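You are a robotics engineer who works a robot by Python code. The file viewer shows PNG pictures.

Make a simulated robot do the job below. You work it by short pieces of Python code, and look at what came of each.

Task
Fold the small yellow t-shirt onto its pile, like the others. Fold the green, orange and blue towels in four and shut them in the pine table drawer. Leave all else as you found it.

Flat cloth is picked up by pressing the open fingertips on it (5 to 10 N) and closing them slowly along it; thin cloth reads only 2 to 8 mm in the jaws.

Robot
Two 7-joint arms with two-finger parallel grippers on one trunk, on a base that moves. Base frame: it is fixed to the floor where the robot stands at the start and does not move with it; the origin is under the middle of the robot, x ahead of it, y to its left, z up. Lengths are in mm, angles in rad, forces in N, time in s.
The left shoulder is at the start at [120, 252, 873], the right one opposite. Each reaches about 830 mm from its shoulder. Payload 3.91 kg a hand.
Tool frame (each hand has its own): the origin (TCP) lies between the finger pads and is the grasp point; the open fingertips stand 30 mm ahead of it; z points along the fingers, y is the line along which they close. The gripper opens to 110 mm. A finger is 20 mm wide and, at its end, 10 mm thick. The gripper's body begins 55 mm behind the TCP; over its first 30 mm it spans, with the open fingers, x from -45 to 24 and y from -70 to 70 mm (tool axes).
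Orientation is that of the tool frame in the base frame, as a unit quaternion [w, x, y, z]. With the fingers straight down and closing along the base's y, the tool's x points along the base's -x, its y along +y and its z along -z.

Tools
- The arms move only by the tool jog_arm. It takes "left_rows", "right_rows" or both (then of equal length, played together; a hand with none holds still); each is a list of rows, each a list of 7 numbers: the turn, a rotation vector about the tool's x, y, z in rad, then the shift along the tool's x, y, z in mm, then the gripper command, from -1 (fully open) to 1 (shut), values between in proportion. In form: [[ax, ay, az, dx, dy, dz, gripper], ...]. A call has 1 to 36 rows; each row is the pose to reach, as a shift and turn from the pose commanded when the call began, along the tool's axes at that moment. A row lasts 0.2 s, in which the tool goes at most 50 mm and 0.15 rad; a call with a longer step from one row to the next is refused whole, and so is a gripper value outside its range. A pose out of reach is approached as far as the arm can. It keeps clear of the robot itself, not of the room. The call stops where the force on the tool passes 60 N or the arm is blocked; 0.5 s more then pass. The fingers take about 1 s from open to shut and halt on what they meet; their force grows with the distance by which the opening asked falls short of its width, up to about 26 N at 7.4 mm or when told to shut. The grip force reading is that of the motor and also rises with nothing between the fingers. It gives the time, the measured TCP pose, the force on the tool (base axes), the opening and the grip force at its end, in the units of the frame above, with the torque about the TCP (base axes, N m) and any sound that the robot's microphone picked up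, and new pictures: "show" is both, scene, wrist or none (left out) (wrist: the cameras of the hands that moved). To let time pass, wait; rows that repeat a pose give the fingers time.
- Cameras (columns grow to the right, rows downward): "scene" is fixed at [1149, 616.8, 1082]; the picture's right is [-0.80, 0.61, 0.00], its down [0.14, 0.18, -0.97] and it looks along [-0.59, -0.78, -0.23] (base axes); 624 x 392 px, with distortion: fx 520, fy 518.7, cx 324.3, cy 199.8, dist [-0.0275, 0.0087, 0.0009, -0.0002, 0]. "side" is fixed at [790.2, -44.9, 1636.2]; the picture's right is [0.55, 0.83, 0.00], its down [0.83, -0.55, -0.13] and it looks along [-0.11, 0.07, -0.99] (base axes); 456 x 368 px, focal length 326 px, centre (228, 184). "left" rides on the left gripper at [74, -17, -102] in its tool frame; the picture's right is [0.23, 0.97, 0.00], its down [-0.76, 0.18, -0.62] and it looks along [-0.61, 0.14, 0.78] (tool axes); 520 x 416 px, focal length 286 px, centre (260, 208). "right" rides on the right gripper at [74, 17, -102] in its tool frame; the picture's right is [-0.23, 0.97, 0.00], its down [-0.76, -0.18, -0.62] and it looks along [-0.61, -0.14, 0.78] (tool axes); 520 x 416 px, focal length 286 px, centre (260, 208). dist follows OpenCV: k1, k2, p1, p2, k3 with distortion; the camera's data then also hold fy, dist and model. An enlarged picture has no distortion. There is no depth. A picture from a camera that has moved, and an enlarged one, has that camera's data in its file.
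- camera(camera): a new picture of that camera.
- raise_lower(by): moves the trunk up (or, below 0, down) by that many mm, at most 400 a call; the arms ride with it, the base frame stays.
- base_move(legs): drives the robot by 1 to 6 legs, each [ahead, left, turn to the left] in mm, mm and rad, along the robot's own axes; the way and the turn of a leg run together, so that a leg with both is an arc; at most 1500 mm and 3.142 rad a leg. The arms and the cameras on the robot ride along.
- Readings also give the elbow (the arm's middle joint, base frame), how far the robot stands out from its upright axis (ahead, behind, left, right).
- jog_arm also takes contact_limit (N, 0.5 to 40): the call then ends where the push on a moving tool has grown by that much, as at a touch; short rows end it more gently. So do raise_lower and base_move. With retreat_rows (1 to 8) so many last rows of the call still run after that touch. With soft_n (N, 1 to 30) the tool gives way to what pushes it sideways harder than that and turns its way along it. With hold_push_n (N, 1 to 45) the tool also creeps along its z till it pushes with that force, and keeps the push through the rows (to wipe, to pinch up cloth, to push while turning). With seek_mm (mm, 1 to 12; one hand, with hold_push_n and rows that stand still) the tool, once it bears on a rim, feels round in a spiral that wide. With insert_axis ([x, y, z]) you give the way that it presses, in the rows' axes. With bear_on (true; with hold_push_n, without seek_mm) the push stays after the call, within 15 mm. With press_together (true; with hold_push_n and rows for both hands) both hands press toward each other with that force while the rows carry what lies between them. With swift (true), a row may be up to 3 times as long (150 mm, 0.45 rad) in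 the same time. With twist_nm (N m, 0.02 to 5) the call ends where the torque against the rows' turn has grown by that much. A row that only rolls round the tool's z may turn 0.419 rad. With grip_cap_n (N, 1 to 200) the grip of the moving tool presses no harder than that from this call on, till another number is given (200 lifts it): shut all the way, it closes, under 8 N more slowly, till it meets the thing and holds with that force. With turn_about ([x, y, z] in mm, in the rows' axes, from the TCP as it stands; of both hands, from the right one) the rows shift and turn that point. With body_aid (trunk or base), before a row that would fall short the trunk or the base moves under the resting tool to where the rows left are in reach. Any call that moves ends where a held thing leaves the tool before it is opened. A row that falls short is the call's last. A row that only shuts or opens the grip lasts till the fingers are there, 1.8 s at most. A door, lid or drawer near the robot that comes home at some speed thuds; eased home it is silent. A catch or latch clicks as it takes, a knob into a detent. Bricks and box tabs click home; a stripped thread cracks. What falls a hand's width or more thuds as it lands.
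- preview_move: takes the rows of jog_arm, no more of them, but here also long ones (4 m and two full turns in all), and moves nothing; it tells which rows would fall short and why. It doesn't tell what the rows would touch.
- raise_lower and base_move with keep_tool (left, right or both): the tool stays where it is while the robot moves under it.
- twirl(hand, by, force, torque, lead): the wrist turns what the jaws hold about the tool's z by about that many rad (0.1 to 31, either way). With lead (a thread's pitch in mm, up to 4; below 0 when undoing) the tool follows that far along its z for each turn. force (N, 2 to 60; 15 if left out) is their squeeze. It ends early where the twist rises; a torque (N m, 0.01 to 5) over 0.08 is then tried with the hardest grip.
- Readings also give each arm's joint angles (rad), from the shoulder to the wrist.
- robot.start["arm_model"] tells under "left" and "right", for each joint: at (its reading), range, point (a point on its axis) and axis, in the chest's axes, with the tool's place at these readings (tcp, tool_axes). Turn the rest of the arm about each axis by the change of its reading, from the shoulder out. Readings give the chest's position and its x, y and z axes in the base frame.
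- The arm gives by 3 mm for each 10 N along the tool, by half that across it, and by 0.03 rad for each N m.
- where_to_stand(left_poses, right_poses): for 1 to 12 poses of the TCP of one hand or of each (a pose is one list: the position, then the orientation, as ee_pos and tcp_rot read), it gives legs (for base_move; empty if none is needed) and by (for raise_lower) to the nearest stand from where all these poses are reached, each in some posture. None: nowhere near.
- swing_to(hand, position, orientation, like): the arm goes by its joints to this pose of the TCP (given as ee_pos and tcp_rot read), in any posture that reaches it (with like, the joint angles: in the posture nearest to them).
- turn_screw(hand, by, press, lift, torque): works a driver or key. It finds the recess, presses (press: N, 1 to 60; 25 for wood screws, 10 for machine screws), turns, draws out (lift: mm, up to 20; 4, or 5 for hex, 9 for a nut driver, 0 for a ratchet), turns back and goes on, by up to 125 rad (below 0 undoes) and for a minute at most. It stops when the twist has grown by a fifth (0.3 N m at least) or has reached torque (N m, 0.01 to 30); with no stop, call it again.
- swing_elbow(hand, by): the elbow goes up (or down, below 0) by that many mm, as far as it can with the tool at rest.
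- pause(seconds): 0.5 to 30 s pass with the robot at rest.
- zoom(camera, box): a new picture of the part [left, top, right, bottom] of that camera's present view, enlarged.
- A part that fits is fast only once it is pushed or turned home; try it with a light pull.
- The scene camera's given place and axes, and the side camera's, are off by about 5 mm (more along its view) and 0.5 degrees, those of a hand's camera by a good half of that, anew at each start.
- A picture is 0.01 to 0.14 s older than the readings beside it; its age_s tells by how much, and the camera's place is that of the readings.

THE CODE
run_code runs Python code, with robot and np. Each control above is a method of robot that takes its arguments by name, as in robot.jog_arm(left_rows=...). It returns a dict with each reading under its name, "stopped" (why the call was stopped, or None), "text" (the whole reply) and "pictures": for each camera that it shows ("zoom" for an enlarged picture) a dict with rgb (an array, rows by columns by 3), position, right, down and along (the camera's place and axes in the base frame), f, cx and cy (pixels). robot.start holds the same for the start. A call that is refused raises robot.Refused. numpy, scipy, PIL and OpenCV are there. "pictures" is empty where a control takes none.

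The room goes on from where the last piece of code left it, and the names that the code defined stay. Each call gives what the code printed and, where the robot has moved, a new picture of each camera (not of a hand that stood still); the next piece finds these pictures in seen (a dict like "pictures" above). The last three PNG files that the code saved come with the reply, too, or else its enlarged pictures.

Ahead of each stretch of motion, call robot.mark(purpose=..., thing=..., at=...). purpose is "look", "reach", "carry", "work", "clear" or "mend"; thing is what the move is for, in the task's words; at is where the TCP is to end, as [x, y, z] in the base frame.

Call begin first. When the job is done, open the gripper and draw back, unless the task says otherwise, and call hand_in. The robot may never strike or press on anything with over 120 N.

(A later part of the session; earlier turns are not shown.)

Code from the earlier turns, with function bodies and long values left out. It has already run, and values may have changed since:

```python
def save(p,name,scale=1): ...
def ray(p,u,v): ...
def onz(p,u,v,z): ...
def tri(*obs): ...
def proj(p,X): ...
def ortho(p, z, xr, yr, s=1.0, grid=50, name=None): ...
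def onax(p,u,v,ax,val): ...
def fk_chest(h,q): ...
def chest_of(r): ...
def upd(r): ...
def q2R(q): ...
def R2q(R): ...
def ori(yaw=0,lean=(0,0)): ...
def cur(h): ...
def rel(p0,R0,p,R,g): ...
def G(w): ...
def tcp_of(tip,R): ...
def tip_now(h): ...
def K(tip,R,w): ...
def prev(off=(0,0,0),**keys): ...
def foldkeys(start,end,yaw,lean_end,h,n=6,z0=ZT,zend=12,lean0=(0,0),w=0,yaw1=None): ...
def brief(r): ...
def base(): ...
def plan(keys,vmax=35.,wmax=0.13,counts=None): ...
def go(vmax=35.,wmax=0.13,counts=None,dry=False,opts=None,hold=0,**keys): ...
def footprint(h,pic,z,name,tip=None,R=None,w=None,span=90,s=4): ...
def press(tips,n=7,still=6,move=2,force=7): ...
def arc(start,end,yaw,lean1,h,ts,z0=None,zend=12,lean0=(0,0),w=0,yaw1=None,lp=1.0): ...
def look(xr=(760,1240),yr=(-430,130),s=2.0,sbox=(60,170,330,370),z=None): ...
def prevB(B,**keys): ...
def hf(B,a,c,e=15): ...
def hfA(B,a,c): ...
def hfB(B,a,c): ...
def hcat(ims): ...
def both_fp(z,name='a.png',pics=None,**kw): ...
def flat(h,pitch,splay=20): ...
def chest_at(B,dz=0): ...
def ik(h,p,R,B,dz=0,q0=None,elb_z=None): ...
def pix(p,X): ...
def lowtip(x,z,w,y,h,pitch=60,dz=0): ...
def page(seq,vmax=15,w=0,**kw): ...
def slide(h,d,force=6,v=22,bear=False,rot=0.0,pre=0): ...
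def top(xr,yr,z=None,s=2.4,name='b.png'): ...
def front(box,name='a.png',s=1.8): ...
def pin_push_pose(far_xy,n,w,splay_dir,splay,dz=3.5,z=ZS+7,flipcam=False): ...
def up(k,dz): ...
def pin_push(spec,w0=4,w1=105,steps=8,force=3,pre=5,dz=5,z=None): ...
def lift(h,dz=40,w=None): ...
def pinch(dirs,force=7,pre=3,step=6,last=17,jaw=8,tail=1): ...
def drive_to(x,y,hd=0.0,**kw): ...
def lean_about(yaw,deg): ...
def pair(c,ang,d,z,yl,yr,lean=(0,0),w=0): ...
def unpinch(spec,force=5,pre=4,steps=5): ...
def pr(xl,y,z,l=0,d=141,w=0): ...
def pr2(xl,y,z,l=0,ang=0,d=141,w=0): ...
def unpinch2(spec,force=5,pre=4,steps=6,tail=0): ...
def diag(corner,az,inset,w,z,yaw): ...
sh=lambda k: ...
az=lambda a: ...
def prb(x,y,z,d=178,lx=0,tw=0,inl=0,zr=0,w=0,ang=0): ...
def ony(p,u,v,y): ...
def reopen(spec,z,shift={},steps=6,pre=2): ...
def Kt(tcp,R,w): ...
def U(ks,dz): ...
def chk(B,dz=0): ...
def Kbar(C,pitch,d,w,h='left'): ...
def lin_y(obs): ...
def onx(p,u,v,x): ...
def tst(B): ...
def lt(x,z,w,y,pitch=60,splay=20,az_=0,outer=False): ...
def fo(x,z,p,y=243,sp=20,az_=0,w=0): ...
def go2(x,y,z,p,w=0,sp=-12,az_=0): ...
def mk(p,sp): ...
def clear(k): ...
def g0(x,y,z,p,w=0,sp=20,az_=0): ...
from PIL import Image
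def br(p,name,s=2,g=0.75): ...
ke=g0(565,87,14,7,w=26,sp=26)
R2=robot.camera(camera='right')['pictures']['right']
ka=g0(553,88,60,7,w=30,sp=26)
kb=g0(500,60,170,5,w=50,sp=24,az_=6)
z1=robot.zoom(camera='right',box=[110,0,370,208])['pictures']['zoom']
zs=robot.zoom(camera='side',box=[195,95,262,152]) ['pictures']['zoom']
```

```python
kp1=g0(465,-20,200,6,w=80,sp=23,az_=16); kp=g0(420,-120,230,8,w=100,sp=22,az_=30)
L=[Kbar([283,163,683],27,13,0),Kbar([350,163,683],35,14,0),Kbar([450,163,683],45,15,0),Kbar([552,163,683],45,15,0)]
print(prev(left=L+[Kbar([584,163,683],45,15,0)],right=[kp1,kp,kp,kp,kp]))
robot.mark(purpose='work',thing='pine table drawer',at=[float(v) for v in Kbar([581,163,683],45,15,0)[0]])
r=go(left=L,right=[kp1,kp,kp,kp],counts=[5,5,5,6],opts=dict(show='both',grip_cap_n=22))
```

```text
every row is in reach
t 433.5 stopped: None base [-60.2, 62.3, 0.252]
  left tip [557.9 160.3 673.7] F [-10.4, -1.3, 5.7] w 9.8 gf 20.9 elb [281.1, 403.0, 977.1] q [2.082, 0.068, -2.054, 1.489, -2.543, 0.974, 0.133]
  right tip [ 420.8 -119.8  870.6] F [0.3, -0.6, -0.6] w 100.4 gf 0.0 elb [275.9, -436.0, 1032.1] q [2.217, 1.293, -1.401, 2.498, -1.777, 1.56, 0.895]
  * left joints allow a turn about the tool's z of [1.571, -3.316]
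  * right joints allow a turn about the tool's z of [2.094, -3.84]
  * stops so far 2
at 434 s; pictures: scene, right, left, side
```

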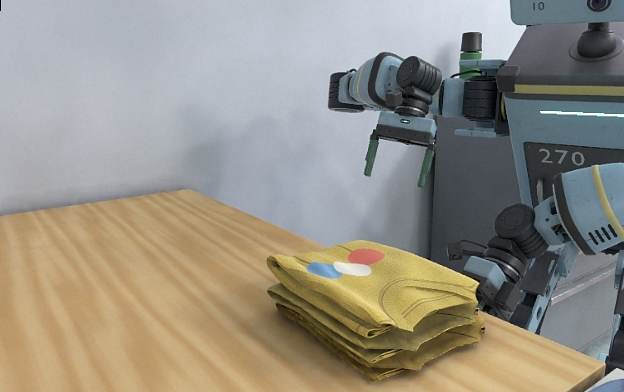

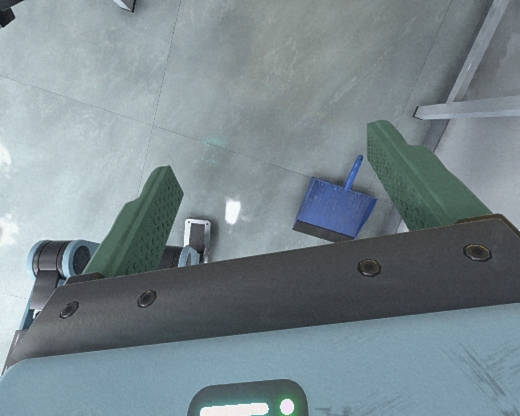

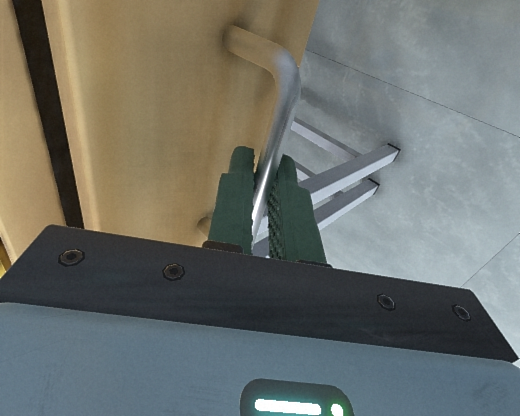

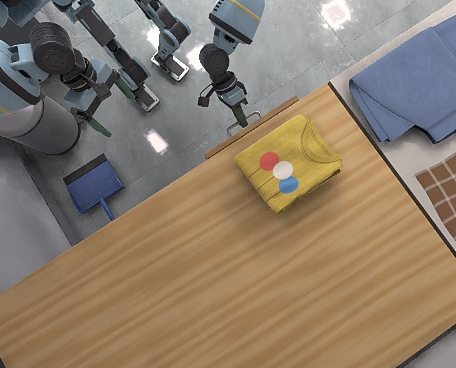

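```python
p0,R0=cur('left')
rows=[rel(p0,R0,p0+np.array([d,0,0]),R0,1.0) for d in (6,12,18,23,27,31,34,37,40,43)]
r=brief(robot.jog_arm(left_rows=rows,contact_limit=14,show='both'))
print(r['text'][:900])
```

```text
t 436.4 stopped: stopped in row 10 (left hand): the force on the tool changed by as much as was asked; the commanded pose now lies on the row's line, as far along as the tool got base [-59.9, 62.3, 0.252]
  left tip [594.7 160.  670.5] F [-1.0, 2.0, 1.0] w 9.8 gf 21.0 elb [284.1, 385.1, 969.9] q [2.059, 0.014, -2.037, 1.302, -2.459, 0.881, 0.014]
  right tip [ 421.7 -119.5  870.6] F [-0.1, -0.6, -0.7] w 100.4 gf 0.1 elb [275.9, -436.0, 1032.1] q [2.218, 1.293, -1.401, 2.498, -1.777, 1.56, 0.895]
  * left joints allow a turn about the tool's z of [1.571, -3.491]
  * heard thud
  * stops so far 2
  * stopped in row 10 (left hand) the force on the tool changed by as much as was asked; the commanded pose now lies on the row's line, as far along as the tool got
t: 436.4
left_ee_pos: [573.9, 160.2, 692.1]
left_tcp_rot: [0.262, -0.655, 0.656, -0.266]
left_ft_force: [-1.0, 2.0, 1.0]
left_ft_torque: [-0.13, 0.11, -0.14]
left_grip_width: 9.8
left_finger_force: 21.0
left_joint angles: [2.059, 0.014, -2.037, 1.302, -2.459, 0.881, 0.014]
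left_elbow: [284.1, 385.1, 969.9]
right_ee_pos: [410.2, -121.8, 898.2]
right_tcp_rot: [0.015, 0.943, 0.265, 0.199]
right_ft_force: [-0.1, -0.6, -0.7]
right_ft_torque: [0.07, -0.03, 0.05]
right_grip_width: 100.4
right_finger_force: 0.1
right_joint angles: [2.218, 1.293, -1.401, 2.498, -1.777, 1.56, 0.895]
right_elbow: [275.9, -436.0, 1032.1]
left joints allow a turn about the tool's z of: [1.571, -3.491]
trunk travel left (down, up): [-282.0, 233.0]
robot x, y, heading: [-59.9, 62.3, 0.252]
stands out: [670.0, 320.0, 320.0, 630.0]
chest position: [4.8, 76.8, 1032.9]
chest axes: [[0.7982, 0.2033, -0.5671], [-0.2469, 0.96
at 436 s; pictures: scene, left, side
```

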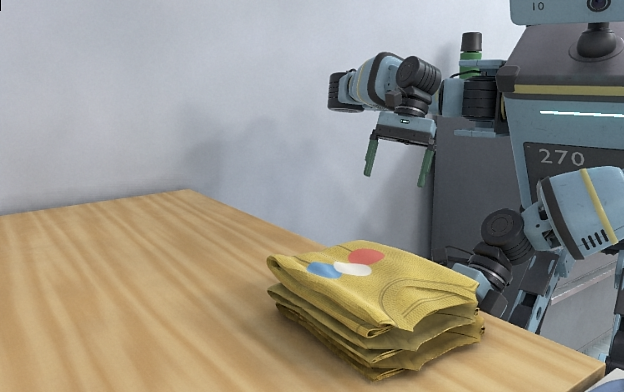

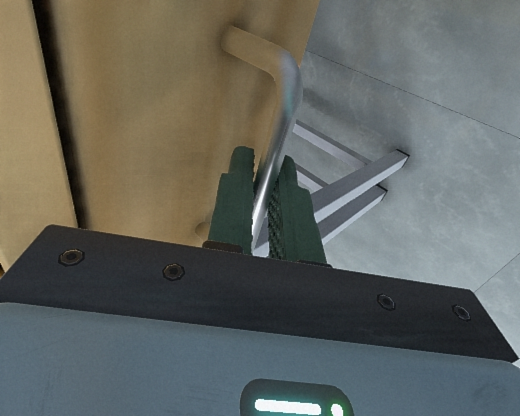

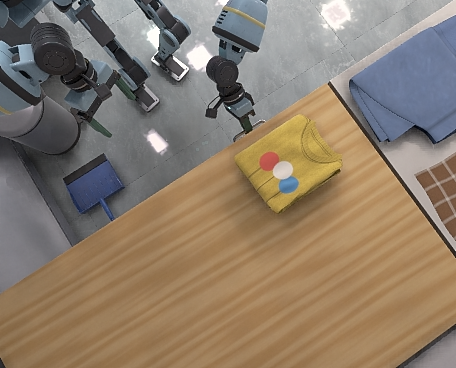

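```python
s0=robot.start['pictures']['side']['rgb']; s1=robot.camera(camera='side')['pictures']['side']['rgb']
box=(215,100,295,160)
A=Image.fromarray(s0).crop(box).resize((640,480),Image.BICUBIC); B=Image.fromarray(s1).crop(box).resize((640,480),Image.BICUBIC)
C=Image.new('RGB',(1280,480)); C.paste(A,(0,0)); C.paste(B,(640,0)); C.save('cmp.png')
zs=robot.zoom(camera='side',box=list(box))['pictures']['zoom']; br(zs,'zs.png')
```

```text
at 436 s; pictures: cmp.png, zs.png
```

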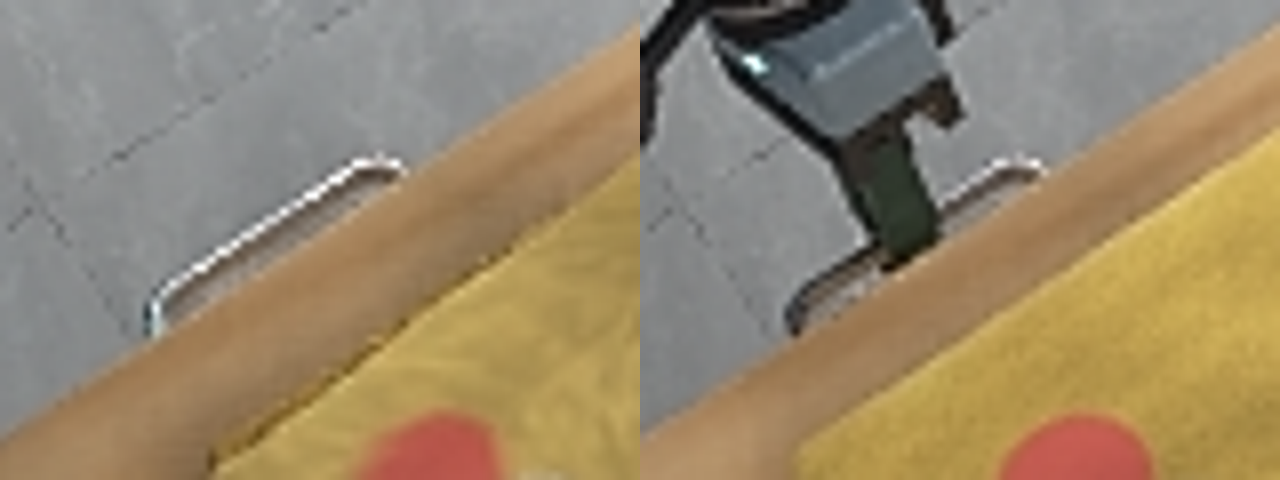

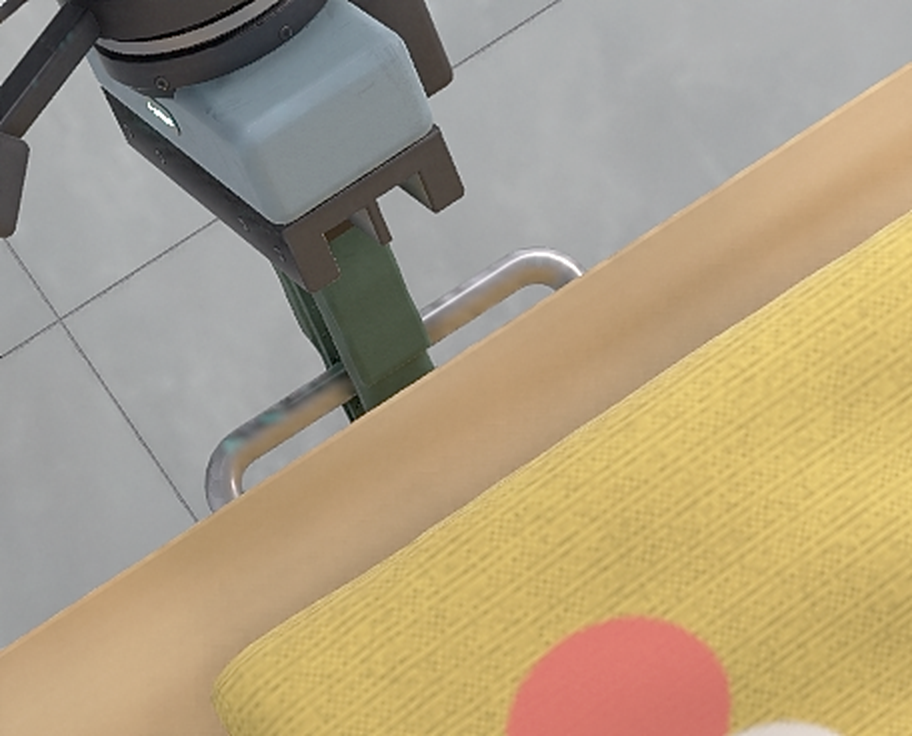

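```python
t0=tip_now('left'); p0,R0=cur('left'); a=R0.apply([0,0,1])
ks=[K(t0-2*a,R0,24),K(t0-50*a,R0,28),K([470,195,780],flat('left',36,8),80),K([400,240,840],flat('left',26,14),100)]
robot.mark(purpose='clear',thing='pine table drawer',at=[float(v) for v in ks[-1][0]])
r=go(left=ks,counts=[2,3,4,4],opts=dict(show='both'))
s1=robot.camera(camera='side')['pictures']['side']['rgb']
C=Image.new('RGB',(1368,552)); C.paste(Image.fromarray(s0).resize((684,552),Image.BICUBIC),(0,0)); C.paste(Image.fromarray(s1).resize((684,552),Image.BICUBIC),(684,0)); C.save('cmp.png')
c0=robot.start['pictures']['scene']['rgb']; c1=robot.camera(camera='scene')['pictures']['scene']['rgb']
C=Image.new('RGB',(1248,392)); C.paste(Image.fromarray(c0),(0,0)); C.paste(Image.fromarray(c1),(624,0)); C.save('cmp2.png')
A=Image.fromarray(s0).crop(box).resize((640,480),Image.BICUBIC); B=Image.fromarray(s1).crop(box).resize((640,480),Image.BICUBIC)
C=Image.new('RGB',(1280,480)); C.paste(A,(0,0)); C.paste(B,(640,0)); C.save('cmp3.png')
```

```text
t 439.5 stopped: None base [-60.2, 62.3, 0.252]
  left tip [399.7 240.  839.6] F [0.6, 0.0, 0.3] w 99.8 gf 0.1 elb [177.0, 566.0, 1100.1] q [2.482, 0.653, -1.885, 2.189, -1.845, 0.963, -0.223]
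  right tip [ 421.8 -119.5  870.2] F [0.0, -0.4, -0.2] w 100.4 gf 0.1 elb [275.0, -435.9, 1033.0] q [2.213, 1.295, -1.403, 2.498, -1.78, 1.559, 0.895]
  * left joints allow a turn about the tool's z of [2.967, -3.316]
  * stops so far 2
at 440 s; pictures: scene, left, side, cmp.png, cmp2.png, cmp3.png
```

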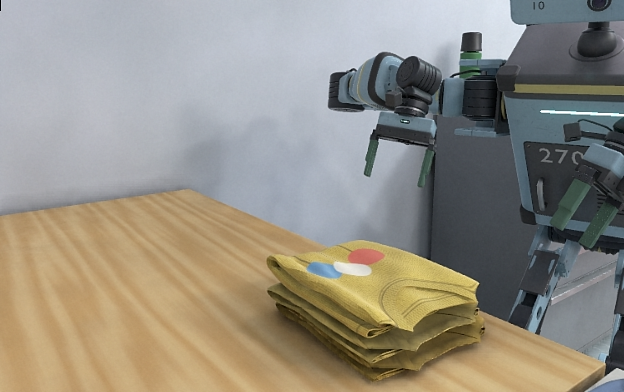

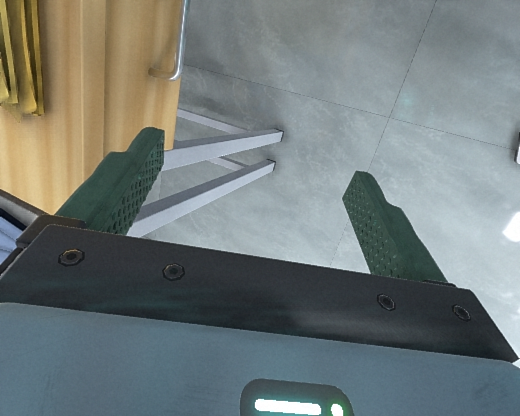

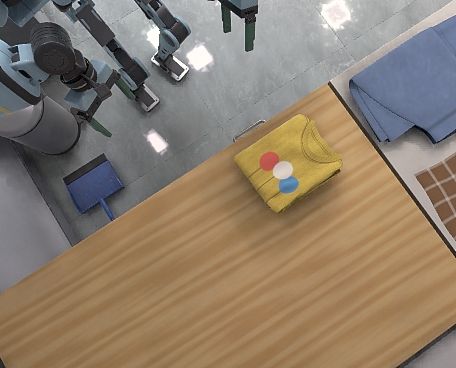

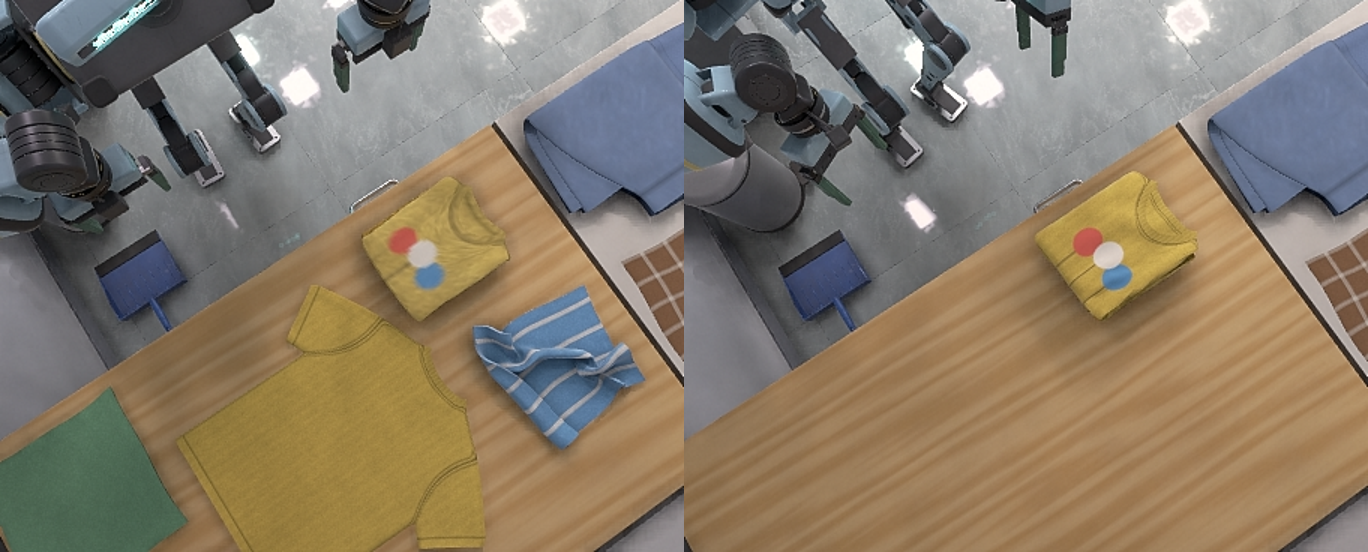

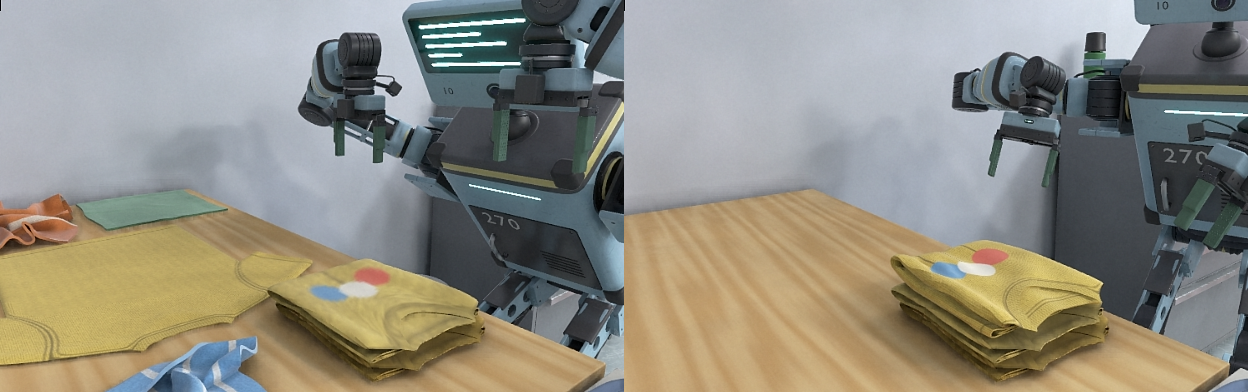

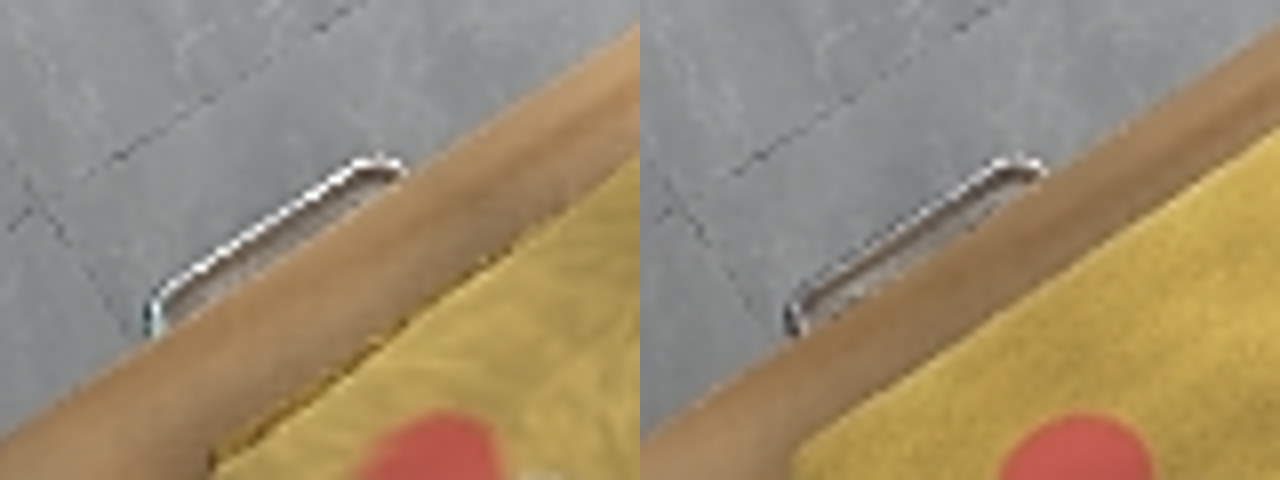

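Request:
hand_in()

```text
Handed in.
```

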